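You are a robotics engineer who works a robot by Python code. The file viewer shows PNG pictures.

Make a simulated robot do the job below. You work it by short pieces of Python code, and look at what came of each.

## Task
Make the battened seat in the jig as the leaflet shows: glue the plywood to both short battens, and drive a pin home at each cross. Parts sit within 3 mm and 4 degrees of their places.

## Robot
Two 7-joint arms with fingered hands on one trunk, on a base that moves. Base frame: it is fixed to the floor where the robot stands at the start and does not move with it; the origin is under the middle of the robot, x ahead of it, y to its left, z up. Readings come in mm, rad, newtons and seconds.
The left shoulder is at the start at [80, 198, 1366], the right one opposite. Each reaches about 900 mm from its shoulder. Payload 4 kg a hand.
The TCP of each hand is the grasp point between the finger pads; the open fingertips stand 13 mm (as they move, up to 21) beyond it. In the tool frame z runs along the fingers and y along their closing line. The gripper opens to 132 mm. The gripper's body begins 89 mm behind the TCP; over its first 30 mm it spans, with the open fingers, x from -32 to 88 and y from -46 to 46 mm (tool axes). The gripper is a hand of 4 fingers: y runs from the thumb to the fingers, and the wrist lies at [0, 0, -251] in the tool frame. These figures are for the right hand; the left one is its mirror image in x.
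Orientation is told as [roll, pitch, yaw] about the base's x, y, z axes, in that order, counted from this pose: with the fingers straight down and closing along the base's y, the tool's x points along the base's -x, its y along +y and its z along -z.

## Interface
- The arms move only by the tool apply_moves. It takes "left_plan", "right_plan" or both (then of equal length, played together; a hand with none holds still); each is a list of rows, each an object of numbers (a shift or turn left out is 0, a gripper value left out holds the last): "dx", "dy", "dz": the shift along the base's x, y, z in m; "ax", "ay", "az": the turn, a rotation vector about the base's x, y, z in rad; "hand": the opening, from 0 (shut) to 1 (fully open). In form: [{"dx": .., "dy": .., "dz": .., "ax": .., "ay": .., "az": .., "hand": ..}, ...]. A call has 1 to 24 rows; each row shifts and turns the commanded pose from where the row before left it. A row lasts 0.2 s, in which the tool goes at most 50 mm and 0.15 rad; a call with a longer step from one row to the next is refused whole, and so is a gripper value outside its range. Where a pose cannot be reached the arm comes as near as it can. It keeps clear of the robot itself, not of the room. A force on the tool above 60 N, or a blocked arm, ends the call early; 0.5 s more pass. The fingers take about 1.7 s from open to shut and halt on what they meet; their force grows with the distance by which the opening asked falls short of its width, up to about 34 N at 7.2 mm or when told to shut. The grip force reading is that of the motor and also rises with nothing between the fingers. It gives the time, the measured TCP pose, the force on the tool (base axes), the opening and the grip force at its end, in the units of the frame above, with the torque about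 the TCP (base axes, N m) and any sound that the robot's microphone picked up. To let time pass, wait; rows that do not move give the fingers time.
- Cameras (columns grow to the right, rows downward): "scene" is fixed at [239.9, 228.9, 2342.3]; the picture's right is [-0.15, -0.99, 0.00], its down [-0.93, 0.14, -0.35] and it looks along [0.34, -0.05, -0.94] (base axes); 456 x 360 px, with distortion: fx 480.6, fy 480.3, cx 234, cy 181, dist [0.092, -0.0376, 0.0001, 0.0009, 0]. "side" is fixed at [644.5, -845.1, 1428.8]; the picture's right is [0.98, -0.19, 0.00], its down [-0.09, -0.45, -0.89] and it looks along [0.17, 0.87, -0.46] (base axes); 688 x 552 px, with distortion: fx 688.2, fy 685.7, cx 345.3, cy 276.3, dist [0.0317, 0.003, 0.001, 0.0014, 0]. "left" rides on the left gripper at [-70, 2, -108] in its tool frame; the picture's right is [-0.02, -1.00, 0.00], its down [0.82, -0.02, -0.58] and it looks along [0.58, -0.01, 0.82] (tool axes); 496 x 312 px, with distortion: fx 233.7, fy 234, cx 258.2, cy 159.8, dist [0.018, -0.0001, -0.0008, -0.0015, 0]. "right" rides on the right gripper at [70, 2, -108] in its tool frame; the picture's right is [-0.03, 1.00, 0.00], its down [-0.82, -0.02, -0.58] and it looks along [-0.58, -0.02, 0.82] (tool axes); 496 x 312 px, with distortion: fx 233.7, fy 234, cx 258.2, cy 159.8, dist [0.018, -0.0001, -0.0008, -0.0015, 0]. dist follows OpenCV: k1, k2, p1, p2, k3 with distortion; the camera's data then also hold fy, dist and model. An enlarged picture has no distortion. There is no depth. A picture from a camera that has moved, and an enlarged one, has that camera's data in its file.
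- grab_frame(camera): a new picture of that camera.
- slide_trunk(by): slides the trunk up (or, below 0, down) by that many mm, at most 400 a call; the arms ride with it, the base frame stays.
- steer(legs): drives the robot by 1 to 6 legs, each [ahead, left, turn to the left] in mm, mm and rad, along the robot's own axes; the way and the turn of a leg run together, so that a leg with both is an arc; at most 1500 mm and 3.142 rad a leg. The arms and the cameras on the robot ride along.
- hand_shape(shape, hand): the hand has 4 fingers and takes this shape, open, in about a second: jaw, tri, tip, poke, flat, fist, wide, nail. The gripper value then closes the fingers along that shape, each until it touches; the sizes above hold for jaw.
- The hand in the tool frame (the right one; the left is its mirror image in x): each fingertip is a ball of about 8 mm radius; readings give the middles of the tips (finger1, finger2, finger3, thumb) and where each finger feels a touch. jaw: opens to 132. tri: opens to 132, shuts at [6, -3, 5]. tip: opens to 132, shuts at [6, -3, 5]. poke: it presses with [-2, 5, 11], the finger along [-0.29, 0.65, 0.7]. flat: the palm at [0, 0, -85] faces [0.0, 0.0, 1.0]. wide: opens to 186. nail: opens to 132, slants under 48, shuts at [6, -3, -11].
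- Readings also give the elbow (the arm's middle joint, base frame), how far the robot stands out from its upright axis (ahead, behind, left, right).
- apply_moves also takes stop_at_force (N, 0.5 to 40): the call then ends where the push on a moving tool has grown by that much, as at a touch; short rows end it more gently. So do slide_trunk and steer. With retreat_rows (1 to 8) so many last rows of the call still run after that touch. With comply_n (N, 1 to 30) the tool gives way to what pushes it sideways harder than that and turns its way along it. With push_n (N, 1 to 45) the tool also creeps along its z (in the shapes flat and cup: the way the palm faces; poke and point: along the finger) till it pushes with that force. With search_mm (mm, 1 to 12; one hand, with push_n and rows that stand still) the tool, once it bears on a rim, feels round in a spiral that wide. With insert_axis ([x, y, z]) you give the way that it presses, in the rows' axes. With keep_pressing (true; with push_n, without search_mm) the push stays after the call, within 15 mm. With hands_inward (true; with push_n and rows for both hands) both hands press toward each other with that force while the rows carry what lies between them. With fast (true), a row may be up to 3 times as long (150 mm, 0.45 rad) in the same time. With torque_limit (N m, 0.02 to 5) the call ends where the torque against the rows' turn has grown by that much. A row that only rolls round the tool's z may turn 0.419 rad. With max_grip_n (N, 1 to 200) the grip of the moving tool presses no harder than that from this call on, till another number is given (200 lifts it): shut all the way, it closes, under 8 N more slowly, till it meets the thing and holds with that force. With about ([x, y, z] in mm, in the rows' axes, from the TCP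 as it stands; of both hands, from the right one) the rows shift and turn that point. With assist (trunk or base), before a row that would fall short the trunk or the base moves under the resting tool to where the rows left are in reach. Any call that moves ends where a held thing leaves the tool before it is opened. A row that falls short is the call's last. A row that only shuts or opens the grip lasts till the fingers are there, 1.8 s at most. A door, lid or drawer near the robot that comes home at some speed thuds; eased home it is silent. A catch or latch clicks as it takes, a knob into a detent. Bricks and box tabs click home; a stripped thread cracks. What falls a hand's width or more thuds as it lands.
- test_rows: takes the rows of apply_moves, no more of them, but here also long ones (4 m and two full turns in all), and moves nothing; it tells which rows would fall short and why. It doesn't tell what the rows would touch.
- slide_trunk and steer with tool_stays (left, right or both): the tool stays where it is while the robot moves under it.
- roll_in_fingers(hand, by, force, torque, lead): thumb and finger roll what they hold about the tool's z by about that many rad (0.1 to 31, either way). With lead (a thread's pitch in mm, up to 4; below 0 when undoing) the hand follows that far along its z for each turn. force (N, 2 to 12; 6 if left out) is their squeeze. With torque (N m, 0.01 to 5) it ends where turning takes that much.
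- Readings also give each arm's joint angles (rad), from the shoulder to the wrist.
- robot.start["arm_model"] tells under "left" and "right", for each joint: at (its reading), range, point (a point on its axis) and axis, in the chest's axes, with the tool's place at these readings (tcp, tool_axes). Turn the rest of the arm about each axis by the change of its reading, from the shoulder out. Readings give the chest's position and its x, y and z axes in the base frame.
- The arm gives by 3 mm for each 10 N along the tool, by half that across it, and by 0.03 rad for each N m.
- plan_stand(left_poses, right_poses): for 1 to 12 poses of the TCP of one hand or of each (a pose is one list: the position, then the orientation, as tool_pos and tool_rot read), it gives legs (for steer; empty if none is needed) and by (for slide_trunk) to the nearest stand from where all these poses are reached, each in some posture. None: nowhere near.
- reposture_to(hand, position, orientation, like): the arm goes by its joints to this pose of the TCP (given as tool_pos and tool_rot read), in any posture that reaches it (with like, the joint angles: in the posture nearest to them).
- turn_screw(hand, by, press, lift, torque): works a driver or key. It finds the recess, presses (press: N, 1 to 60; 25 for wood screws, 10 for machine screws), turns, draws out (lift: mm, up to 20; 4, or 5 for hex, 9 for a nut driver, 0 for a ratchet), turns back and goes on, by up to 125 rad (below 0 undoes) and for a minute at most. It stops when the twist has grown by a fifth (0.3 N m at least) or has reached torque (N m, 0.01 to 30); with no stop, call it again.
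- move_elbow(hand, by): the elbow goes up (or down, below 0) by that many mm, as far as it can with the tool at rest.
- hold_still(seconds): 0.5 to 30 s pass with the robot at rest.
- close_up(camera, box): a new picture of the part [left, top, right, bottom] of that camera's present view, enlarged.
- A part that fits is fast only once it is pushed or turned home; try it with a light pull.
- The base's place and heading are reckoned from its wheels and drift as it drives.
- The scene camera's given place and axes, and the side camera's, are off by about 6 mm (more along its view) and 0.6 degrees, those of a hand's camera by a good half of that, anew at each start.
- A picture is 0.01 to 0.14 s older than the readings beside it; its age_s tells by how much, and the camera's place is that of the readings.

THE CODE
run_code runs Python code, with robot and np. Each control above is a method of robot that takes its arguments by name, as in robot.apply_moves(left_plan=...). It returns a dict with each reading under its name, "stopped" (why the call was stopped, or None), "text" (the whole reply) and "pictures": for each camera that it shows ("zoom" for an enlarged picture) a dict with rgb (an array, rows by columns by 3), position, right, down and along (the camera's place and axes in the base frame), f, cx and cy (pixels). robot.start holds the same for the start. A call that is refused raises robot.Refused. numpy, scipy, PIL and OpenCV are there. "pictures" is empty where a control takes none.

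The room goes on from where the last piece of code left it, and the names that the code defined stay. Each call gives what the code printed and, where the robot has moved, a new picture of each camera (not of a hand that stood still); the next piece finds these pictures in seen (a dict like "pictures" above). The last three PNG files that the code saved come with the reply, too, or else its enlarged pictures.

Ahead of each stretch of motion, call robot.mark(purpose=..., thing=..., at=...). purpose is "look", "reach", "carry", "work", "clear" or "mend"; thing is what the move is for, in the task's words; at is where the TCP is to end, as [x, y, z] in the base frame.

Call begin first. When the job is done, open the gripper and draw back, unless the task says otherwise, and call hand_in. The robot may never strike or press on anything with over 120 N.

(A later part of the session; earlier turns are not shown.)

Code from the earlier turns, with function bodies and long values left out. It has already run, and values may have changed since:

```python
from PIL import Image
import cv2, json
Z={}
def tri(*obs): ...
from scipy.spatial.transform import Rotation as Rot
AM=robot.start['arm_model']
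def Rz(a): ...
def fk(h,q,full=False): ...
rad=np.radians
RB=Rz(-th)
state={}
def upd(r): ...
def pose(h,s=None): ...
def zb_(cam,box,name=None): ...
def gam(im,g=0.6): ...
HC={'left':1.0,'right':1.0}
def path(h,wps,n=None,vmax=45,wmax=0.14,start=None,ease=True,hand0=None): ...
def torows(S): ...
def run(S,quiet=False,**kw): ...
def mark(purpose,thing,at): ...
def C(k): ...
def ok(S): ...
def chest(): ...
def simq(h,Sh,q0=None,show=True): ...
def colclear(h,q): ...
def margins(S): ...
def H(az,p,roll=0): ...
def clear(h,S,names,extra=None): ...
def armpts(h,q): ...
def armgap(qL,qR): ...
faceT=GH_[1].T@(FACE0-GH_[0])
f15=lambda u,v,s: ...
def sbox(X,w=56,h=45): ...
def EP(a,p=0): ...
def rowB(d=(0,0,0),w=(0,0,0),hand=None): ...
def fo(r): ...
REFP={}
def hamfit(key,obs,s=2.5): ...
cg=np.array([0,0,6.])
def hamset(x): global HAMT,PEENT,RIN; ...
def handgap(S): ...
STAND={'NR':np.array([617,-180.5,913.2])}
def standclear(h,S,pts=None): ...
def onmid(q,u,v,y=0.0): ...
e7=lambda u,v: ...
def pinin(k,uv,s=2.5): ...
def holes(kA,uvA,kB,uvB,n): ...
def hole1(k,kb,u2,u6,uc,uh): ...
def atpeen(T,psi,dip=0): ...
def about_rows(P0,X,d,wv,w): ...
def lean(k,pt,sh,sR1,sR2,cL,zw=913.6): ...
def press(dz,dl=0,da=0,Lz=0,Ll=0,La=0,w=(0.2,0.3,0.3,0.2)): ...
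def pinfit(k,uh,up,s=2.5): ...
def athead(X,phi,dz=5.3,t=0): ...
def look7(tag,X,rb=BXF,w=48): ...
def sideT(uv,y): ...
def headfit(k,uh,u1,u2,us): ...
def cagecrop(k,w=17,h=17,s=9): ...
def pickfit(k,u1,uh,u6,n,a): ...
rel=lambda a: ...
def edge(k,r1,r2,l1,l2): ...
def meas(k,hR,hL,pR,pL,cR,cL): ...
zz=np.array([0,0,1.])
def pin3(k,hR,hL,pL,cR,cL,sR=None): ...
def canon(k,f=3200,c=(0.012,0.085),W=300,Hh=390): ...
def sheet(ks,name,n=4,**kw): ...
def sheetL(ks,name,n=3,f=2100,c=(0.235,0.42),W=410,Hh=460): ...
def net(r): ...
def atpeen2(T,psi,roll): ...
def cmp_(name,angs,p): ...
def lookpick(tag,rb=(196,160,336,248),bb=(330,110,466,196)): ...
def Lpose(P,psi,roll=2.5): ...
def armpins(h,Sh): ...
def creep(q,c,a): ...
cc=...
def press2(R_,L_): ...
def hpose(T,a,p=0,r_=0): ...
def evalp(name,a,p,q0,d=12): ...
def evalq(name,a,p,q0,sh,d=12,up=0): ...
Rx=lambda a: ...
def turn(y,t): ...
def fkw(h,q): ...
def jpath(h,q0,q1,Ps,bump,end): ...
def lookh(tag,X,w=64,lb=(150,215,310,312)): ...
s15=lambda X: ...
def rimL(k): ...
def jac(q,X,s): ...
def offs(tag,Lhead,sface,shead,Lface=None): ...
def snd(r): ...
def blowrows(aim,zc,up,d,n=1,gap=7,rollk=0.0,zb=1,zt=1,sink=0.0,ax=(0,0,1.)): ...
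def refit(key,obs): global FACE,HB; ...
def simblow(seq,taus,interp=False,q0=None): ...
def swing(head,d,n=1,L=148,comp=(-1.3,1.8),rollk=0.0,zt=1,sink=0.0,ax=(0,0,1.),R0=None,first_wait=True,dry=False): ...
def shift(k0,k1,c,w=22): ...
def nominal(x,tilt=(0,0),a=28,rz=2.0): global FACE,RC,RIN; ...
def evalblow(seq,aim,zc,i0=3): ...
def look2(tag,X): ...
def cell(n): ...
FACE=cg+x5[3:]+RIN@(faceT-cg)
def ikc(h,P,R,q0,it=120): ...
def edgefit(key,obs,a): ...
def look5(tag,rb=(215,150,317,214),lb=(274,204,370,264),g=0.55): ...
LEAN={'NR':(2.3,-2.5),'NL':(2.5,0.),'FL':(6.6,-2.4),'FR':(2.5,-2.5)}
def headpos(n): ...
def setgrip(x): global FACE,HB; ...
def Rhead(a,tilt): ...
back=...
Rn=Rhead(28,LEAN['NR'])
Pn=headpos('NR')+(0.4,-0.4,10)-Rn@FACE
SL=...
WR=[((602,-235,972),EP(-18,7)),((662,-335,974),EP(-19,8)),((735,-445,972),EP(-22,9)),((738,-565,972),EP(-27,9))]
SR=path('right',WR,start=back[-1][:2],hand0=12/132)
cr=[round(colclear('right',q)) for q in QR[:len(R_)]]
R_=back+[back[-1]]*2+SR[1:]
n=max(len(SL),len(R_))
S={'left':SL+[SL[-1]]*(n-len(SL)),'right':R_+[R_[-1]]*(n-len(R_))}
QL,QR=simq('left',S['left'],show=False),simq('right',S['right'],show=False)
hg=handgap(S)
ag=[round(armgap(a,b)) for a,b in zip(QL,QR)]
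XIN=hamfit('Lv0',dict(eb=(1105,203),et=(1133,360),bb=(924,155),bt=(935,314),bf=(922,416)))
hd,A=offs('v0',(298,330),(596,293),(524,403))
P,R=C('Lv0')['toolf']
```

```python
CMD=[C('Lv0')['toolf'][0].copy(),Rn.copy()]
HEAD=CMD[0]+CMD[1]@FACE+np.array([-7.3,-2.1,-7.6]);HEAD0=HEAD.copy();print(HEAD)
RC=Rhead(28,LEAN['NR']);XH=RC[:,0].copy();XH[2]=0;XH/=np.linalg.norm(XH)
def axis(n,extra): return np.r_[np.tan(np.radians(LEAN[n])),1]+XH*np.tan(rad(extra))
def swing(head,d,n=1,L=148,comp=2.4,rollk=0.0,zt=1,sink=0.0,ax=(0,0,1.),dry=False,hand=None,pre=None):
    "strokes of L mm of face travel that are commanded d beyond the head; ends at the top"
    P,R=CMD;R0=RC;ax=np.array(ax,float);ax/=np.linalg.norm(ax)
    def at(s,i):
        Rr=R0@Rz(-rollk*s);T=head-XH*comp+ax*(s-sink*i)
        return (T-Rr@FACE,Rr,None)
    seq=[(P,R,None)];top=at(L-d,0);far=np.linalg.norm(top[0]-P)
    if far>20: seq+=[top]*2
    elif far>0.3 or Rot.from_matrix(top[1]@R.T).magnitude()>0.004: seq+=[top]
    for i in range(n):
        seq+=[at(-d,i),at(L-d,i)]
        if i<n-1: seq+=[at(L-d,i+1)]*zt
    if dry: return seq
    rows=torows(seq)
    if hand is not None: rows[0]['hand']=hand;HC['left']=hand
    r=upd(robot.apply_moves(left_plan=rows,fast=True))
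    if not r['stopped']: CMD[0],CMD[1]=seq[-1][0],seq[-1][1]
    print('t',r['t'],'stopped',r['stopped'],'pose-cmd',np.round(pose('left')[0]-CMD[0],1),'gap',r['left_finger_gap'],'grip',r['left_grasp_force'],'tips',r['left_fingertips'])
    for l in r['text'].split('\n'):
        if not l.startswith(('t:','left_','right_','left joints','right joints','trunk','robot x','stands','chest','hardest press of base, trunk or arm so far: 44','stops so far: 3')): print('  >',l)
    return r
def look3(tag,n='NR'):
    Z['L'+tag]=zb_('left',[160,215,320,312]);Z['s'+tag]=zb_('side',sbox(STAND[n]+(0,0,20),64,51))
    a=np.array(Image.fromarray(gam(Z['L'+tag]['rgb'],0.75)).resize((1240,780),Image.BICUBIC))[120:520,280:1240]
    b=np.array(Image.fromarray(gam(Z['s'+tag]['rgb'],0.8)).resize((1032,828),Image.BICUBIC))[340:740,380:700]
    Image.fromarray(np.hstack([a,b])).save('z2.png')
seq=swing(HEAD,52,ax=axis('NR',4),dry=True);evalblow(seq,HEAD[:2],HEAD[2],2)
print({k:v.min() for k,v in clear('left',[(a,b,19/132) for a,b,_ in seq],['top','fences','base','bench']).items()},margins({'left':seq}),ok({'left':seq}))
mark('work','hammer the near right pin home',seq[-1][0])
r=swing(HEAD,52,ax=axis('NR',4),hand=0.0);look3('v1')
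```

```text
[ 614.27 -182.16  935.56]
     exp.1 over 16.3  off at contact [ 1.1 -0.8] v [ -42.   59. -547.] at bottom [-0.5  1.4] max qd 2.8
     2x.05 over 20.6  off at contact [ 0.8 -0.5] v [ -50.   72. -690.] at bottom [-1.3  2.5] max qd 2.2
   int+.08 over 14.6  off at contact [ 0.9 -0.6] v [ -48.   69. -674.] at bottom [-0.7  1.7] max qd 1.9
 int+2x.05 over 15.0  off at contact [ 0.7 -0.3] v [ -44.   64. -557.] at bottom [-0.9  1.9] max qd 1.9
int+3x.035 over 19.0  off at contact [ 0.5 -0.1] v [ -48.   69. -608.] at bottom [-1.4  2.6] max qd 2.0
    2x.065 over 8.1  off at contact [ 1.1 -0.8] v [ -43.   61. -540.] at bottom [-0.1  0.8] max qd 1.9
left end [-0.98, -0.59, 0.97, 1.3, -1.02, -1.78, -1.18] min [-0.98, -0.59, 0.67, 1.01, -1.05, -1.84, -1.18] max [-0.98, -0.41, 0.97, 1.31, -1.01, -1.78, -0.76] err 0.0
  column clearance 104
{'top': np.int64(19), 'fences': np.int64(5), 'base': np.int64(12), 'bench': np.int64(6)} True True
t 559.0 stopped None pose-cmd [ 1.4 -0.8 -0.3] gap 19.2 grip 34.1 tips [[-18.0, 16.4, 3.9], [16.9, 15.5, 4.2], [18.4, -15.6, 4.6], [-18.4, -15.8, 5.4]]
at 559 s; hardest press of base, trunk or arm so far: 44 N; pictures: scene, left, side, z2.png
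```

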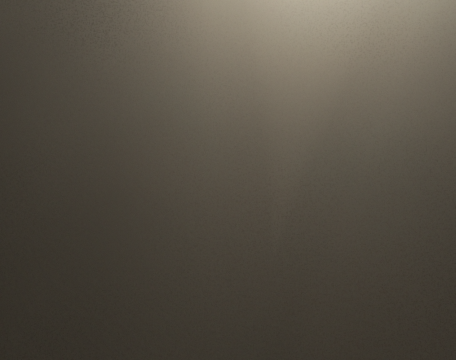

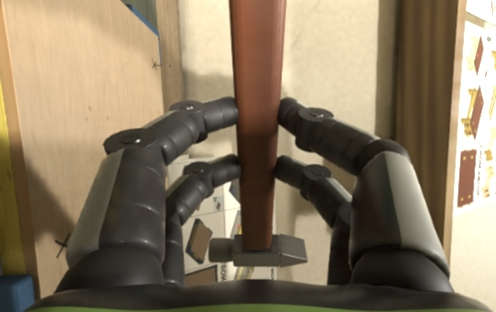

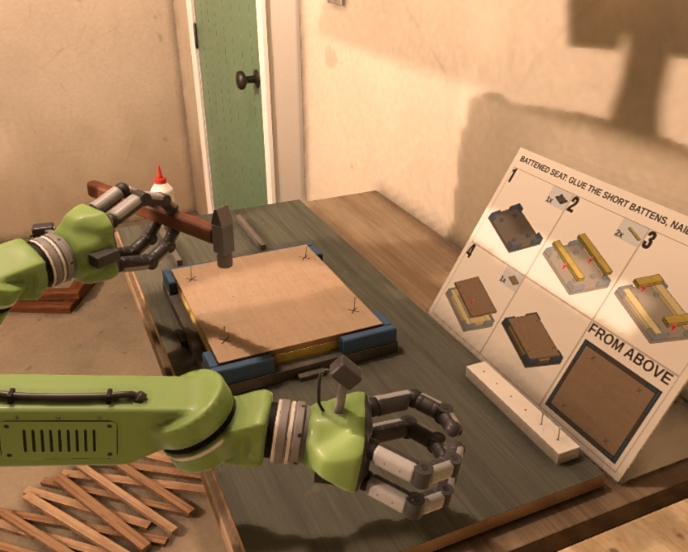

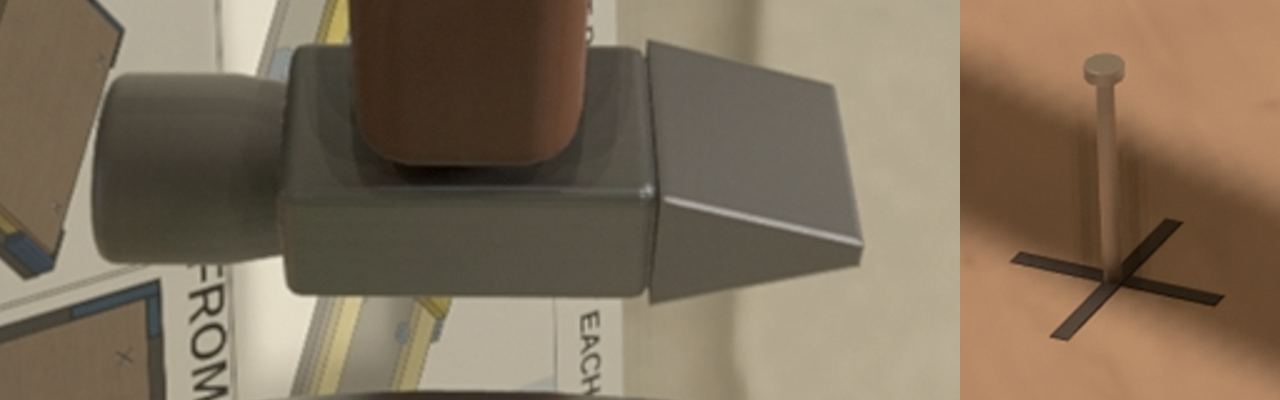

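```python
def hp_(k,s=1.0,s2=6):
    a=Z[k]['rgb'].astype(np.float32).mean(2);a=np.log(a+5);return cv2.GaussianBlur(a,(0,0),s)-cv2.GaussianBlur(a,(0,0),s2)
def gm(k):
    a=Z[k]['rgb'].astype(np.float32);a=np.log(a+5);a=cv2.GaussianBlur(a,(0,0),0.9)
    return np.sqrt(sum(cv2.Sobel(a[...,c],cv2.CV_32F,1,0)**2+cv2.Sobel(a[...,c],cv2.CV_32F,0,1)**2 for c in range(3)))
def track(k0,k1,c,w=(18,14),srch=(20,160),s=1.5):
    A_,B_=gm(k0),gm(k1);x,y=int(round(c[0]/s)),int(round(c[1]/s));T=A_[y-w[1]:y+w[1],x-w[0]:x+w[0]]
    x0,y0=max(0,x-w[0]-srch[0]),max(0,y-w[1]-20);M=cv2.matchTemplate(B_[y0:y+w[1]+srch[1],x0:x+w[0]+srch[0]],T,cv2.TM_CCOEFF_NORMED)
    j,i=np.unravel_index(M.argmax(),M.shape);sub=lambda a,b,c_:0.5*(a-c_)/(a-2*b+c_)
    di=sub(*M[j,i-1:i+2]) if 0<i<M.shape[1]-1 else 0;dj=sub(*M[j-1:j+2,i]) if 0<j<M.shape[0]-1 else 0
    return np.array([x0+i+di-(x-w[0]),y0+j+dj-(y-w[1])])*s,M.max()
def sunk(k,k0='sv0',h=(524,406),cx=(610,633)):
    a,sa=track(k0,k,h);b,sb=track(k0,k,cx,w=(26,12),srch=(20,20));print(k,'head',np.round(a,1),round(sa,2),'cross',np.round(b,1),round(sb,2),'SUNK %.2f mm'%((a-b)[1]/10.1));return (a-b)[1]/10.1
sunk('sv1')
for k in('sh2','sh3','sh4'): sunk(k,'sh1',(501,405),(612,652))
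def fit3(tag,eb,et,bb,bt,bf):
    x=hamfit('L'+tag,{k:(u+280,v+120) for k,(u,v) in dict(eb=eb,et=et,bb=bb,bt=bt,bf=bf).items()});print('FACE',np.round(cg+x[3:]+Rot.from_rotvec(x[:3]).as_matrix()@(faceT-cg),1));return x
x=fit3('v1',(833,86),(862,243),(648,40),(662,198),(651,303))
```

```text
sv1 head [ 0. -0.] 0.84 cross [-0.  0.] 0.98 SUNK -0.01 mm
sh2 head [0.3 0.3] 0.75 cross [0.1 0. ] 1.0 SUNK 0.03 mm
sh3 head [-23.8  28. ] 0.43 cross [0.4 0. ] 0.97 SUNK 2.77 mm
sh4 head [0.7 2. ] 0.68 cross [0.2 0.1] 0.99 SUNK 0.19 mm
in-grip rot deg [-1.8  0.9 -0.2] t [ 1.2 -0.5  0.2] res 1.2
world tilt vs hanging ref (about dv, lv, z) deg [-87.4 -92.8 124.7]
FACE [108.1  39.2   5.6]
at 559 s; hardest press of base, trunk or arm so far: 44 N; pictures: none, as the robot has not moved
```

```python
setgrip(x);RC=Rhead(28,LEAN['NR'])
r=swing(HEAD,60,ax=axis('NR',4));look3('v2');sunk('sv2')
```

```text
t 560.1 stopped None pose-cmd [ 0.8  3.1 -3.6] gap 19.3 grip 34.0 tips [[-18.0, 16.4, 3.9], [17.3, 14.6, 3.4], [18.3, -18.2, 3.9], [-19.4, -16.6, 5.2]]
sv2 head [0.2 0.2] 0.89 cross [0.2 0.1] 0.98 SUNK 0.02 mm
at 560 s; hardest press of base, trunk or arm so far: 44 N; pictures: scene, left, side, z2.png
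```

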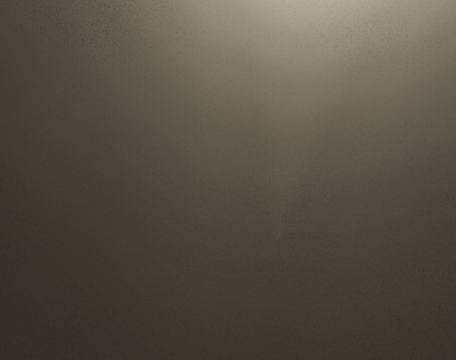

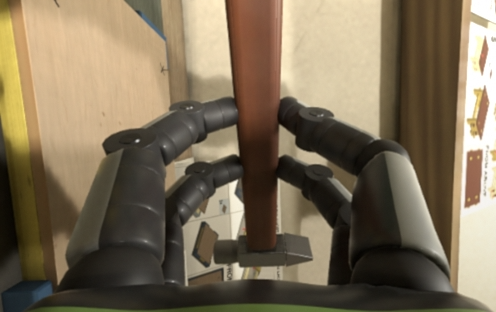

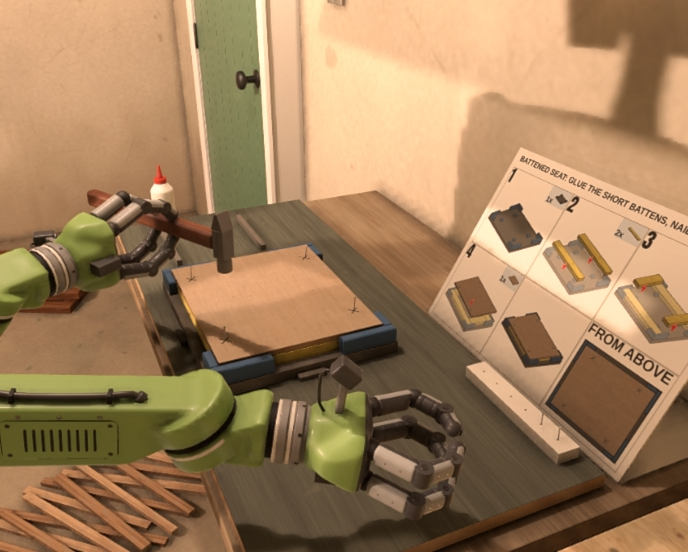

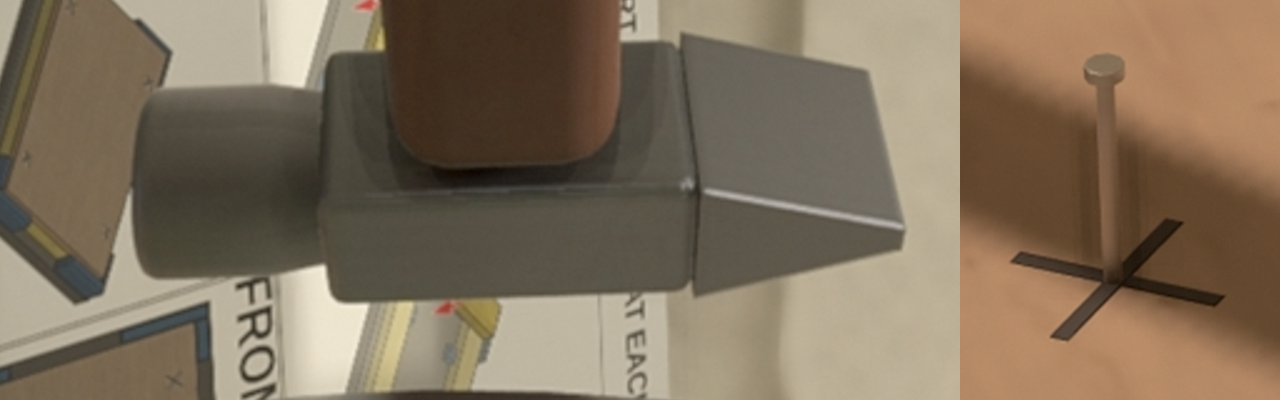

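```python
x=fit3('v2',(868,71),(905,228),(681,33),(700,191),(694,297));setgrip(x)
TOP0=np.array([117.4,0.0,7.6])   # middle of the head's top face, reference grip
def topT(): return cg+XG[3:]+RIN@(TOP0-cg)
XG=x.copy()
def armJ(h,q,X=np.zeros(3)):
    Cp_,Cr_=chest();P,R,pts,axs=fk(h,q,True);Xw=P+R@X
    return np.array([Cr_@np.cross(a,Xw-p) for a,p in zip(axs,pts)]).T,np.array([Cr_@a for a in axs]).T
def comp_(h,q,X=np.zeros(3)):
    Jv,Jw=armJ(h,q,X);return Jv@np.diag(cc)@Jv.T,Jw@np.diag(cc)@Jv.T
print('cc',cc*1e6)
def Rcol(a,tilt,p=0):
    "hand orientation with the handle upright (head down), leaning by tilt"
    t=np.radians(tilt);return Rot.from_rotvec([-t[1],t[0],0]).as_matrix()@H(a,p,0)@RIN.T
print(np.round(H(28,0,0),2),np.round(H(28,0,-90),2),AM['left']['range'])
qL=np.array(state['left_joint angles'])
for n in ('NR','FR','NL','FL'):
    for a in (40,28,15,0,-15):
        R=Rcol(a,LEAN[n]);P=headpos(n)-R@topT();q,e=ikc('left',P,R,qL+[0,0,0,0,0,0,1.57]);Cm,Cw=comp_('left',q)
        print(n,a,np.round(P),np.round(q,2).tolist(),'e %.3f'%e,'col',round(colclear('left',q)),'creep/N',np.round(Cm@zz,2),'deg/50N',np.round(np.degrees(Cw@zz)*50,1))
```

```text
in-grip rot deg [-2.8  1.1 -2.5] t [ 0.9 -0.4  0.2] res 0.94
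world tilt vs hanging ref (about dv, lv, z) deg [-88.5 -92.1 126.6]
FACE [109.3  35.    4.6]
cc [0.45 0.38 0.79 0.87 2.01 2.   2.03]
[[ 0.   -0.47  0.88]
 [ 0.    0.88  0.47]
 [-1.    0.    0.  ]] [[ 0.47 -0.    0.88]
 [-0.88  0.    0.47]
 [-0.   -1.    0.  ]] [[-1.8675, 1.8675], [-1.15192, 2.16421], [-0.45379, 1.65806], [0.03491, 2.56563], [-2.86234, 2.86234], [-2.86234, 2.86234], [-3.00197, 3.00197]]
NR 40 [ 615. -192. 1053.] [-0.94, 0.34, -0.26, 1.93, -0.9, -1.8, 3.0] e 0.330 col 105 creep/N [0.   0.02 0.37] deg/50N [-0.9 -2.2  0.7]
NR 28 [ 614. -191. 1053.] [-0.95, 0.33, -0.41, 2.06, -0.92, -1.62, 3.0] e 0.219 col 105 creep/N [0.02 0.01 0.4 ] deg/50N [-1.1 -2.2  0.6]
NR 15 [ 614. -189. 1053.] [-0.92, 0.19, -0.38, 2.1, -0.97, -1.36, 3.0] e 0.100 col 103 creep/N [ 0.04 -0.02  0.45] deg/50N [-1.3 -2.4  0.4]
NR 0 [ 614. -187. 1053.] [-0.83, -0.34, 0.36, 1.75, -1.09, -0.95, 3.0] e 0.000 col 110 creep/N [ 0.07 -0.07  0.56] deg/50N [-1.5 -2.7  0.1]
NR -15 [ 614. -185. 1053.] [-0.62, -0.47, 0.4, 1.83, -0.85, -0.44, 2.54] e 0.001 col 104 creep/N [ 0.09 -0.1   0.64] deg/50N [-1.9 -3.  -0.4]
FR 40 [ 812. -195. 1055.] [-0.67, 0.6, -0.13, 1.38, -0.95, -1.44, 3.0] e 0.332 col 139 creep/N [ 0.06 -0.01  0.58] deg/50N [-0.7 -2.9  0.4]
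FR 28 [ 811. -194. 1055.] [-0.65, 0.49, -0.01, 1.33, -1.0, -1.23, 3.0] e 0.199 col 128 creep/N [ 0.08 -0.03  0.64] deg/50N [-0.9 -3.1  0.3]
FR 15 [ 811. -192. 1055.] [-0.61, 0.41, 0.02, 1.31, -1.09, -0.96, 3.0] e 0.068 col 122 creep/N [ 0.11 -0.06  0.7 ] deg/50N [-1.  -3.2  0.1]
FR 0 [ 810. -190. 1055.] [-0.51, 0.18, 0.29, 1.22, -1.13, -0.56, 2.88] e 0.000 col 101 creep/N [ 0.13 -0.08  0.77] deg/50N [-1.3 -3.4 -0.1]
FR -15 [ 811. -188. 1055.] [-0.36, 0.04, 0.5, 1.15, -0.24, -0.18, 1.83] e 0.000 col 87 creep/N [ 0.14 -0.08  0.89] deg/50N [-2.1 -4.2 -0.3]
NL 40 [ 619.   14. 1055.] [-0.57, 0.09, -0.38, 2.26, -0.93, -1.46, 3.0] e 0.138 col 92 creep/N [0.02 0.01 0.4 ] deg/50N [-0.3 -2.5  0.4]
NL 28 [ 618.   15. 1055.] [-0.53, -1.06, 1.53, 0.95, -1.34, -1.14, -2.72] e 0.000 col 79 creep/N [ 0.14 -0.07  0.57] deg/50N [-0.  -3.1  0.3]
NL 15 [ 618.   17. 1055.] [-0.35, -1.15, 1.37, 1.23, -1.54, -0.66, -2.84] e 0.000 col 64 creep/N [ 0.18 -0.04  0.61] deg/50N [-0.1 -3.2  0.3]
NL 0 [ 617.   19. 1055.] [-0.04, -0.99, 0.97, 1.59, -2.86, 0.03, -1.91] e 0.001 col 20 creep/N [0.17 0.02 0.71] deg/50N [ 0.4 -4.2  0.3]
NL -15 [ 618.   21. 1055.] [0.27, -0.34, -0.06, 2.18, -2.11, 0.73, -2.95] e 0.000 col 55 creep/N [0.09 0.03 0.53] deg/50N [ 0.2 -3.   0.1]
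FL 40 [ 825.    6. 1055.] [-0.37, 0.4, 0.05, 1.32, -1.01, -1.19, 3.0] e 0.083 col 135 creep/N [ 0.11 -0.02  0.64] deg/50N [ 0.  -3.2  0.3]
FL 28 [ 824.    7. 1055.] [-0.31, 0.15, 0.41, 1.15, -1.1, -0.91, 2.99] e 0.000 col 103 creep/N [ 0.14 -0.03  0.71] deg/50N [-0.1 -3.4  0.1]
FL 15 [ 823.    9. 1055.] [-0.2, 0.01, 0.46, 1.27, -0.88, -0.57, 2.61] e 0.000 col 88 creep/N [ 0.15 -0.05  0.77] deg/50N [-0.4 -3.8 -0.3]
FL 0 [ 823.   11. 1055.] [-0.04, -0.12, 0.67, 1.18, 0.1, -0.3, 1.54] e 0.000 col 73 creep/N [ 0.16 -0.01  0.89] deg/50N [-0.8 -4.7  0. ]
FL -15 [ 824.   13. 1055.] [0.12, -0.05, 0.61, 1.16, 1.19, -0.58, 0.65] e 0.000 col 96 creep/N [0.17 0.05 0.81] deg/50N [-0.6 -3.9  0.5]
at 560 s; hardest press of base, trunk or arm so far: 44 N; pictures: none, as the robot has not moved
```

```python
def rel_p(n,a,p=0,h=None,tilt=None):
    R=Rcol(a,LEAN[n] if tilt is None else tilt,p);T=headpos(n) if h is None else STAND[n]+h*np.r_[np.tan(np.radians(LEAN[n])),1];return T-R@topT(),R
for n in ('NR','FR','FL','NL'):
    for a in (55,40,28,15):
        P,R=rel_p(n,a);q,e=ikc('left',P,R,qL+[0,0,0,0,0,0,-1.4]);Cm,Cw=comp_('left',q)
        print(n,a,np.round(P),np.round(q,2).tolist(),'e %.3f'%e,'col',round(colclear('left',q)),'creep/N',np.round(Cm@zz,2),'deg/50N',np.round(np.degrees(Cw@zz)*50,1))
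# right hand on the butt
BUTT0=np.array([-170.,0,0.6]);print(HAMT[HAMT[:,0]<-140])
```

```text
NR 55 [ 617. -194. 1052.] [-0.97, 0.45, 0.45, 0.52, -0.63, -2.41, -2.17] e 0.000 col 109 creep/N [ 0.04 -0.08  0.41] deg/50N [ 0.2 -2.3  0.2]
NR 40 [ 615. -192. 1053.] [-1.0, 0.05, 0.72, 0.77, -0.91, -2.02, -2.54] e 0.001 col 110 creep/N [ 0.03 -0.06  0.45] deg/50N [-0.4 -2.5  0.5]
NR 28 [ 614. -191. 1053.] [-1.0, -0.2, 0.85, 0.95, -1.04, -1.72, -2.74] e 0.000 col 112 creep/N [ 0.04 -0.05  0.49] deg/50N [-0.8 -2.6  0.5]
NR 15 [ 614. -189. 1053.] [-0.95, -0.44, 0.93, 1.14, -1.14, -1.38, -2.91] e 0.000 col 104 creep/N [ 0.06 -0.06  0.55] deg/50N [-1.2 -2.7  0.4]
FR 55 [ 813. -196. 1055.] [-0.72, 1.19, -0.24, 0.25, -0.93, -1.97, -2.23] e 0.255 col 180 creep/N [ 0.12 -0.11  0.5 ] deg/50N [ 0.4 -2.6 -0. ]
FR 40 [ 812. -195. 1055.] [-0.72, 1.13, -0.23, 0.28, -1.17, -1.65, -2.35] e 0.064 col 178 creep/N [ 0.15 -0.13  0.58] deg/50N [ 0. -3.  0.]
FR 28 [ 811. -194. 1055.] [-0.69, 0.52, 0.45, 0.41, -1.28, -1.34, -2.66] e 0.000 col 129 creep/N [ 0.13 -0.09  0.67] deg/50N [-0.5 -3.2  0.3]
FR 15 [ 811. -192. 1055.] [-0.62, 0.2, 0.68, 0.63, -1.35, -0.97, -2.91] e 0.000 col 100 creep/N [ 0.13 -0.07  0.74] deg/50N [-0.8 -3.4  0.3]
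FL 55 [ 826.    4. 1054.] [-0.43, 0.69, 0.32, 0.31, -1.13, -1.61, -2.57] e 0.000 col 167 creep/N [ 0.15 -0.06  0.6 ] deg/50N [ 0.7 -2.9  0.2]
FL 40 [ 825.    6. 1055.] [-0.39, 0.21, 0.69, 0.62, -1.21, -1.22, -2.92] e 0.000 col 109 creep/N [ 0.13 -0.03  0.68] deg/50N [ 0.3 -3.3  0.3]
FL 28 [ 824.    7. 1055.] [-0.31, -0.07, 1.08, 0.49, -1.32, -0.88, -3.0] e 0.000 col 74 creep/N [ 0.16 -0.03  0.75] deg/50N [ 0.1 -3.5  0.2]
FL 15 [ 823.    9. 1055.] [-0.2, -0.27, 1.38, 0.32, -1.55, -0.48, -2.98] e 0.000 col 51 creep/N [ 0.19 -0.02  0.81] deg/50N [ 0.  -3.7  0.2]
NL 55 [ 620.   13. 1055.] [-0.65, -0.32, 0.87, 1.08, -0.95, -1.89, -2.67] e 0.000 col 96 creep/N [ 0.04 -0.03  0.43] deg/50N [ 0.3 -2.5  0.6]
NL 40 [ 619.   14. 1055.] [-0.62, -0.59, 0.96, 1.28, -1.09, -1.51, -2.85] e 0.000 col 97 creep/N [ 0.07 -0.03  0.49] deg/50N [-0.  -2.8  0.4]
NL 28 [ 618.   15. 1055.] [-0.53, -0.79, 0.99, 1.41, -1.2, -1.14, -2.96] e 0.000 col 85 creep/N [ 0.1  -0.04  0.54] deg/50N [-0.2 -2.9  0.3]
NL 15 [ 618.   17. 1055.] [-0.35, -1.02, 1.13, 1.42, -1.41, -0.66, -3.0] e 0.000 col 69 creep/N [ 0.16 -0.04  0.6 ] deg/50N [-0.2 -3.1  0.2]
[[-158.99    6.39    3.64   12.  ]]
at 560 s; hardest press of base, trunk or arm so far: 44 N; pictures: none, as the robot has not moved
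```

```python
XG=np.r_[np.radians([-2.5,1.0,-1.5]),0.9,-0.4,0.2];setgrip(XG)
AC=32;HEAD=np.array([614.4,-182.1,935.4])
Rc=Rcol(AC,LEAN['NR']);axp=np.r_[np.tan(np.radians(LEAN['NR'])),1]
Pc=HEAD+axp*9-Rc@topT()
P0,R0=CMD
W=[((584,-135,1084),H(30,0,-48)),(Pc+axp*17+(-3,5,0),Rc@Rz(rad(-9))),(Pc,Rc)]
SL=path('left',W,start=(P0,R0),hand0=0.0);S={'left':SL};QL=simq('left',SL)
qR=np.array(state['right_joint angles'])
print(len(SL),standclear('left',SL),clear('left',SL,['top'],HAMT),min(round(armgap(q,qR)) for q in QL))
if margins(S) and ok(S):
    mark('carry','hammer, turned upright over the near right pin to drive it by a steady push',Pc)
    r=run(S);CMD=[Pc.copy(),Rc.copy()]
    lookh('w0',STAND['NR']+(0,0,20),lb=(160,215,320,312))
```

```text
left end [-1.0, -0.19, 1.01, 0.73, -0.99, -1.84, -2.62] min [-1.0, -0.55, 0.92, 0.73, -1.02, -1.84, -2.62] max [-0.98, -0.19, 1.04, 1.3, -0.99, -1.79, -1.17] err 0.001
15 [84 80 73 64 56 48 39 32 26 22 19 19 19 10  3] {'top': array([109, 105,  98,  89,  81,  73,  65,  58,  52,  48,  45,  44,  43,  35,  28])} -6
left end [-1.0, -0.19, 1.01, 0.73, -0.99, -1.84, -2.62] min [-1.0, -0.55, 0.92, 0.73, -1.02, -1.84, -2.62] max [-0.98, -0.19, 1.04, 1.3, -0.99, -1.79, -1.17] err 0.001
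  column clearance 104
t 563.3 stopped None
left [ 612.45 -190.16 1062.1 ] rpy [ 91.73 -85.26 -61.91] F [ 0.   0.  -2.3] T [-0.06, 0.02, 0.01] gap 19.5 grip 34.2 q [-1.007, -0.187, 1.002, 0.731, -0.988, -1.852, -2.611]
  > left_touch: [[-19.2, 13.1, 4.2], [17.9, 11.2, 2.5], [19.1, -12.6, 4.0], [-18.8, -11.2, 4.3]]
  > left joints allow a turn about the tool's z of: [0.524, -5.76]
  > hardest press of base, trunk or arm so far: 44 N
  > stops so far: 3
at 563 s; hardest press of base, trunk or arm so far: 44 N; pictures: scene, left, side, z2.png, z3.png
```

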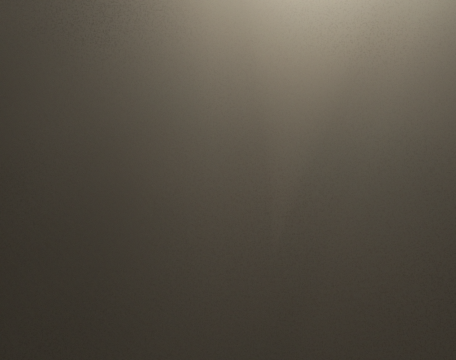

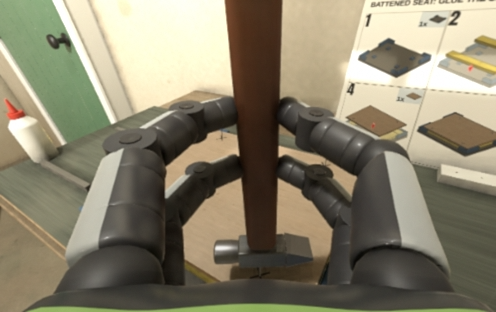

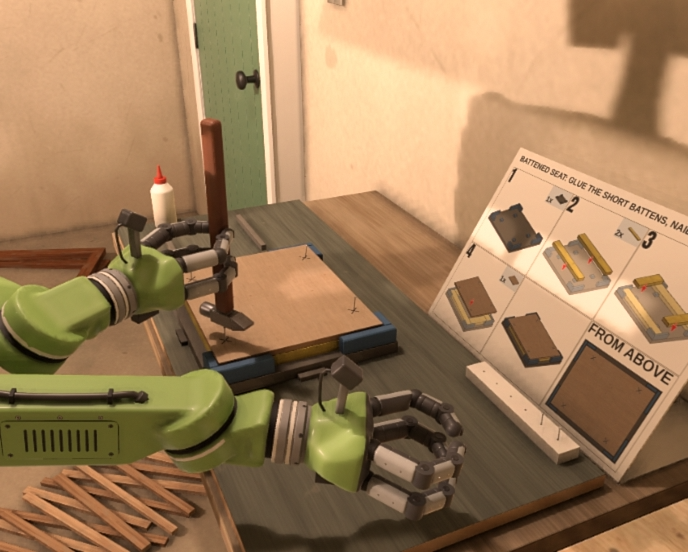

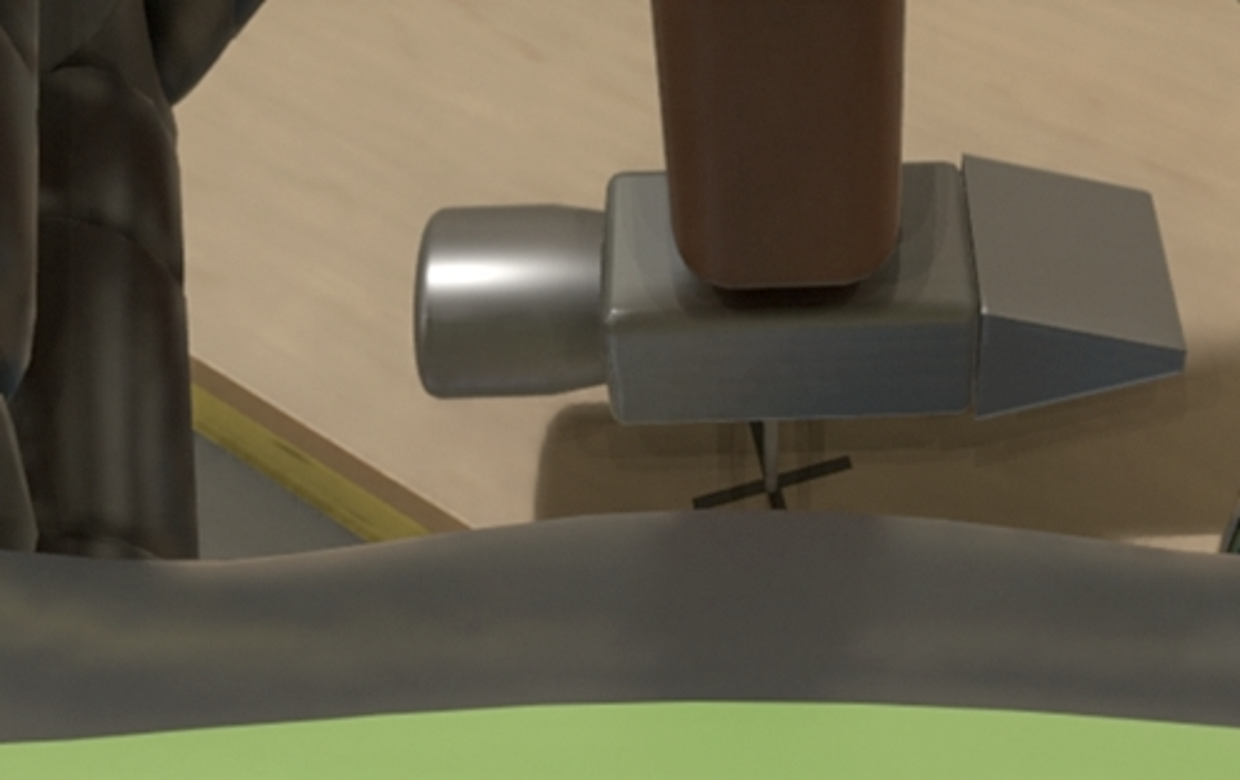

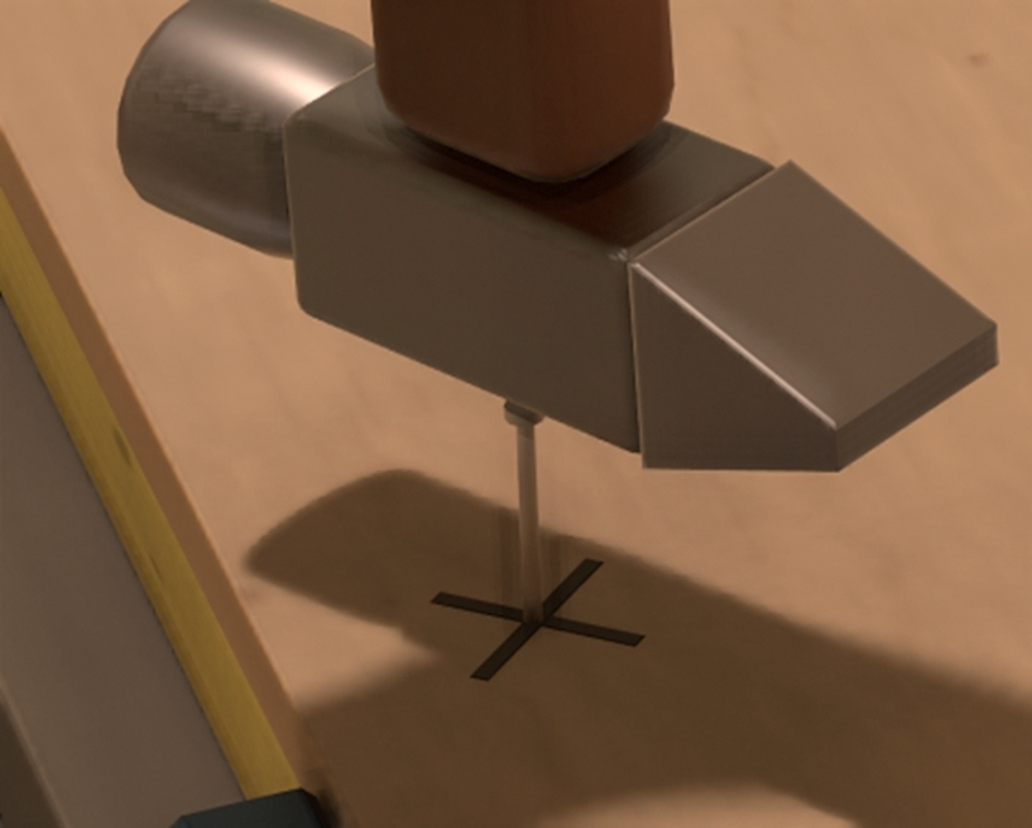

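```python
def colfit(tag,Lobs,Sobs,Lc,Sc,n,h):
    global XG
    XG=hamfit('L'+tag,Lobs);setgrip(XG);ql,qs=C('L'+tag),C('s'+tag);P,R=ql['toolf'];Rw=R@RIN
    cx,e=tri((ql,*f15(*Lc,2.5)),(qs,*f15(*Sc,1.5)));T=[]
    for k in Sobs:
        X,e2=tri((ql,*f15(*Lobs[k],2.5)),(qs,*f15(*Sobs[k],1.5)));T.append(X+Rw@(TOP0-REFP[k]))
    T=np.array(T);hd=cx+h*np.r_[np.tan(np.radians(LEAN[n])),1];o=hd-T.mean(0)
    print('cross',cx,e,'top by both',np.round(T,1).tolist(),'top by left only',P+R@topT());print('head - top',o,'in hammer axes',Rw.T@o,'column tilt',np.degrees(-Rw[:2,0]))
    return o
o=colfit('w0',dict(eb=(1151,193),et=(1185,351),bb=(963,155),bt=(982,316),bf=(977,419)),dict(bt=(632,264),bb=(791,161),et=(834,427),eb=(995,322),bf=(643,467)),(772,488),(536,620),'NR',21.3)
qL=np.array(state['left_joint angles']);a=armpts('left',qL);b=armpts('right',qR);D=np.linalg.norm(a[:,None,:3]-b[None,:,:3],axis=2)-a[:,None,3]-b[None,:,3];i,j=np.unravel_index(D.argmin(),D.shape)
print(D.min(),a[i],b[j],RB@np.array(state['left_elbow']),RB@np.array(state['right_elbow']))
```

```text
in-grip rot deg [-2.6  0.9 -2.7] t [ 1.4 -0.3 -0.3] res 1.37
world tilt vs hanging ref (about dv, lv, z) deg [  4.  -97.5  69.8]
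cross [ 616.02 -181.1   912.99] [0.6, 0.6] top by both [[617.9, -183.6, 940.8], [617.9, -183.7, 940.7], [617.0, -183.7, 942.1], [617.3, -183.9, 941.7], [617.1, -184.0, 942.0]] top by left only [ 616.83 -184.11  943.52]
head - top [-0.56  1.74 -7.17] in hammer axes [7.22 1.51 0.52] column tilt [ 1.54 -1.46]
-7.353597319526386 [ 393.24 -317.08 1060.93   55.  ] [ 344.6  -407.37 1056.74   55.  ] [ 230.75  -61.21 1105.7 ] [ 229.01 -372.61 1086.2 ]
at 563 s; hardest press of base, trunk or arm so far: 44 N; pictures: none, as the robot has not moved
```

```python
PR0,RR0=pose('right');qR=np.array(state['right_joint angles'])
for T_,a_ in (((715,-640,975),-30),((700,-670,985),-33),((730,-650,1000),-24)):
    SR=path('right',[(T_,EP(a_,9))],n=5);Q=simq('right',SR,show=False);print(T_,round(armgap(qL,Q[-1])),min(round(colclear('right',q)) for q in Q),np.round(Q[-1],2))
SR=path('right',[((730,-655,995),EP(-26,9))],n=5)
def wrench(r,h='left'):
    m=r.get(h+'_mean force');F=RB@np.array(r[h+'_contact_force'] if m is None else m,float);return F,RB@np.array(r[h+'_torque'],float)
RD=Rcol(AC,LEAN['NR']);P,R=C('Lw0')['toolf'];Xt=P+R@topT()
wv=Rot.from_matrix(RD@R.T).as_rotvec();print(np.degrees(wv))
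axp=np.r_[np.tan(np.radians(LEAN['NR'])),1]
L=about_rows(P,Xt,o+axp*1.0,wv,[0.25,0.35,0.25,0.15])+[rowB(-axp*1.6),rowB(-axp*1.6),rowB(-axp*0.8),rowB(),rowB(),rowB()]
Rr=torows(SR);Rr+=[rowB()]*(len(L)-len(Rr))
if margins({'right':SR}) and ok({'right':SR}):
    mark('work','drive the near right pin home by a steady push; right arm gives room',P+o-axp*3)
    r=upd(robot.apply_moves(left_plan=L,right_plan=Rr));fo(r);print(wrench(r),armgap(np.array(state['left_joint angles']),np.array(state['right_joint angles'])))
    lookh('w1',STAND['NR']+(0,0,20),lb=(160,215,320,312))
```

```text
(715, -640, 975) 23 49 [ 0.45 -0.38  1.07  0.74  1.64  0.09 -0.11]
(700, -670, 985) 34 47 [ 0.5  -0.41  1.15  0.68  1.67  0.08 -0.13]
(730, -650, 1000) 43 48 [ 0.52 -0.38  1.28  0.51  1.71 -0.12 -0.1 ]
[ 1.02  0.78 -0.53]
right end [0.51, -0.36, 1.22, 0.54, 1.7, -0.06, -0.11] min [0.27, -0.39, 1.0, 0.54, 1.59, -0.06, -0.12] max [0.51, -0.36, 1.22, 0.82, 1.7, 0.22, -0.1] err 0.001
  column clearance 49
left Fmean [-0.44 -0.23  4.43] F [ 0.3 -0.1  3.4] T.dv -0.03 T.lv -0.00
right Fmean [-0.2  -0.25  0.12] F [-0.2  0.4 -0.1] T.dv -0.00 T.lv 0.01
565.3 None []
(array([-0.44, -0.23,  4.43]), array([-0.03,  0.01,  0.  ])) 44.80088193777141
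at 565 s; hardest press of base, trunk or arm so far: 44 N; pictures: scene, right, left, side, z2.png, z3.png
```

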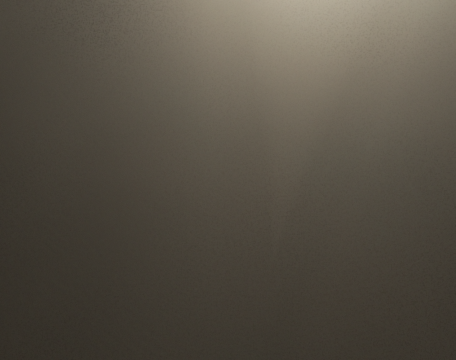

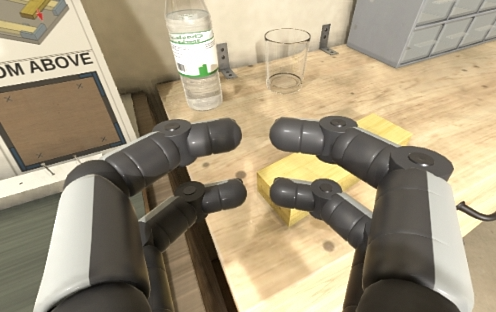

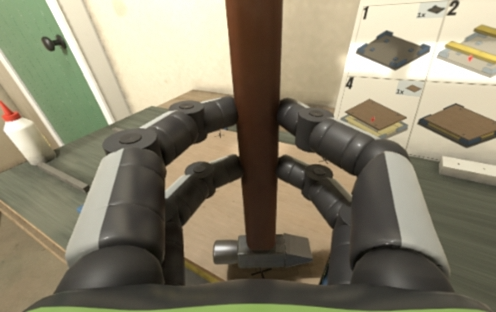

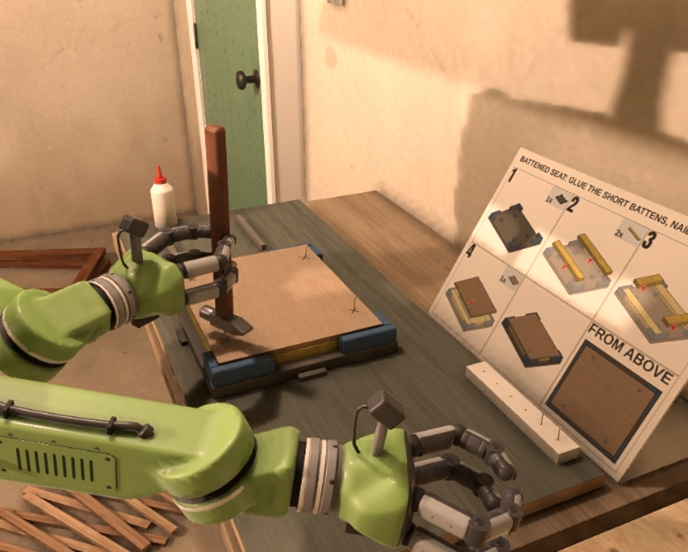

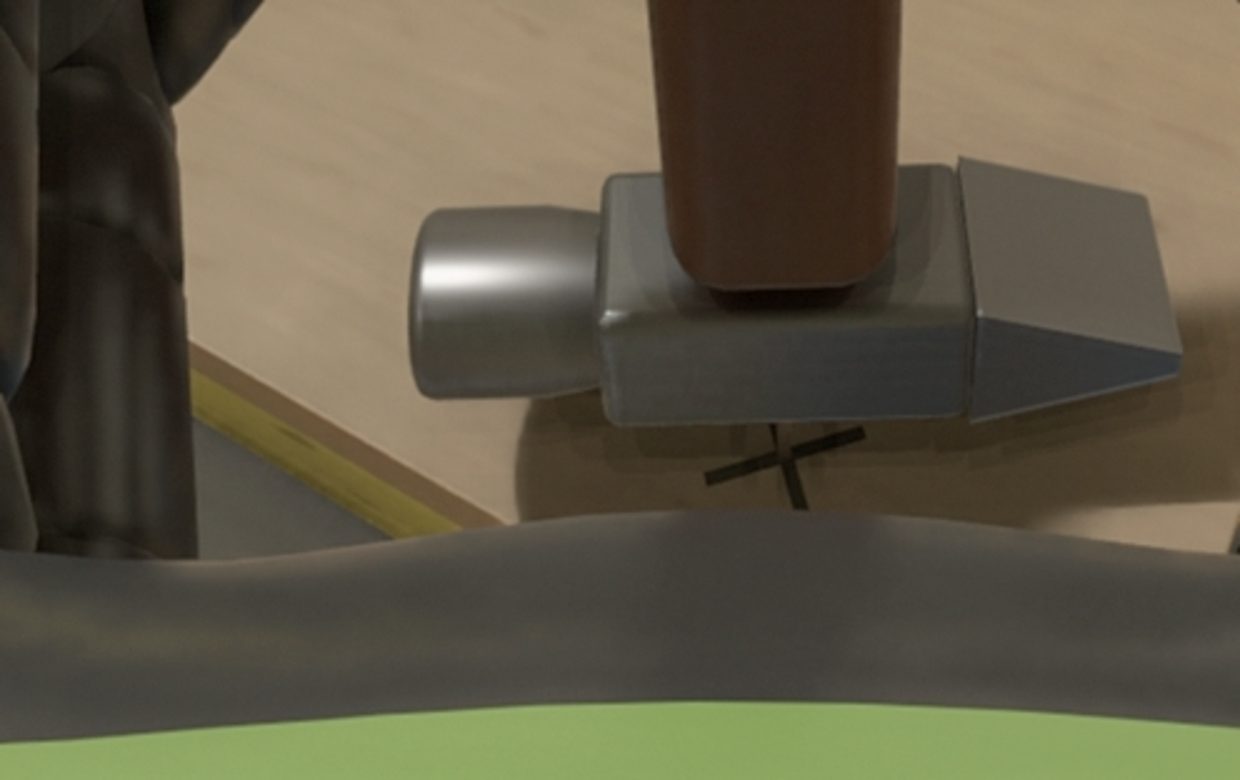

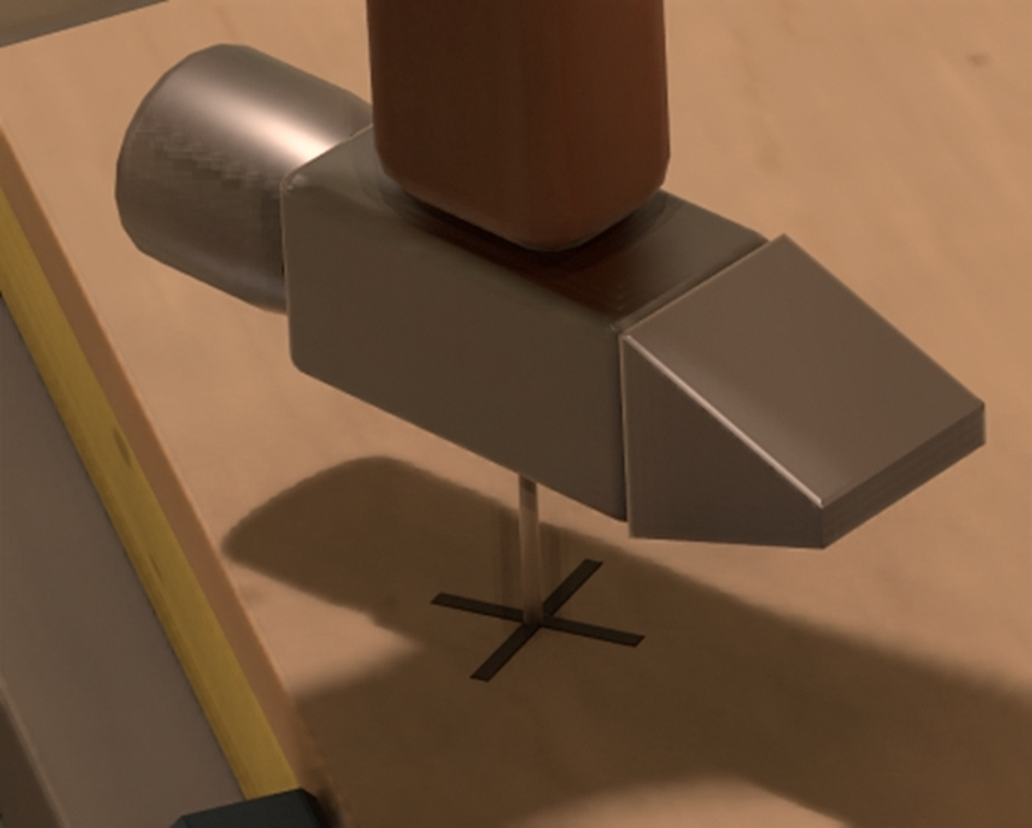

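```python
LOG=[];REF={}
def status(r,tag=None):
    F,T=wrench(r);P,R=pose('left');e=np.degrees(Rot.from_matrix(R@RD.T).as_rotvec());G=R@np.array([0,0,4.5])
    Tg=T-np.cross(G/1000,F);Fp=F+(0,0,2.65)
    print('t',r['t'],r['stopped'],'F',np.round(F,1),'dir deg',np.round(np.degrees(Fp[:2]/max(Fp[2],1)),1),'Tgrip',np.round(Tg,2),'rot err',np.round(e,2),'P-ref',np.round(P-REF['P'],1),'gap',r['left_finger_gap'],'grip',r['left_grasp_force'])
    return F,Tg,e
def push(dF,sink=0,lat=(0,0),rot=(0,0,0),n=5,still=3,k=1.0,ax=None):
    ax=axp/np.linalg.norm(axp) if ax is None else ax;Cm,Cw=comp_('left',np.array(state['left_joint angles']))
    d=-k*Cm@ax*dF-ax*sink+np.r_[lat,0];w=-k*Cw@ax*dF+np.radians(rot)
    pr=np.sin(np.pi*(np.arange(n)+0.5)/n)**0.6;pr/=pr.sum()
    r=upd(robot.apply_moves(left_plan=[rowB(d*a,w*a) for a in pr]+[rowB()]*still));LOG.append((d,w,wrench(r),pose('left')));print('cmd',np.round(d,1),np.round(np.degrees(w),2));return r,status(r)
def look4(tag,n='NR'):
    Z['L'+tag]=zb_('left',[160,215,320,312]);Z['s'+tag]=zb_('side',sbox(STAND[n]+(0,0,20),64,51))
    a=np.array(Image.fromarray(gam(Z['L'+tag]['rgb'],0.75)).resize((1240,780),Image.BICUBIC))[120:520,280:1240]
    b=np.array(Image.fromarray(gam(Z['s'+tag]['rgb'],0.8)).resize((1032,828),Image.BICUBIC))[200:760,72:1032]
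    Image.fromarray(np.vstack([a,b])).save('z2.png')
REF['P']=C('Lw1')['toolf'][0].copy();status(r)
r,_=push(20);look4('w2')
```

```text
t 565.3 None F [-0.4 -0.2  4.4] dir deg [-3.5 -1.9] Tgrip [-0.04  0.02 -0.  ] rot err [-0.12 -0.01 -0.12] P-ref [-0.7 -0.1  0.2] gap 19.9 grip 33.8
cmd [-1.   1.5 -9.8] [ 0.3   1.05 -0.15]
t 567.0 None F [ 0.1 -0.9 21. ] dir deg [ 0.1 -2.1] Tgrip [ 0.06  0.05 -0.02] rot err [ 0.06 -0.1  -0.13] P-ref [-2.1  0.  -2.3] gap 20.1 grip 34.7
at 567 s; hardest press of base, trunk or arm so far: 44 N; pictures: scene, side, z2.png
```

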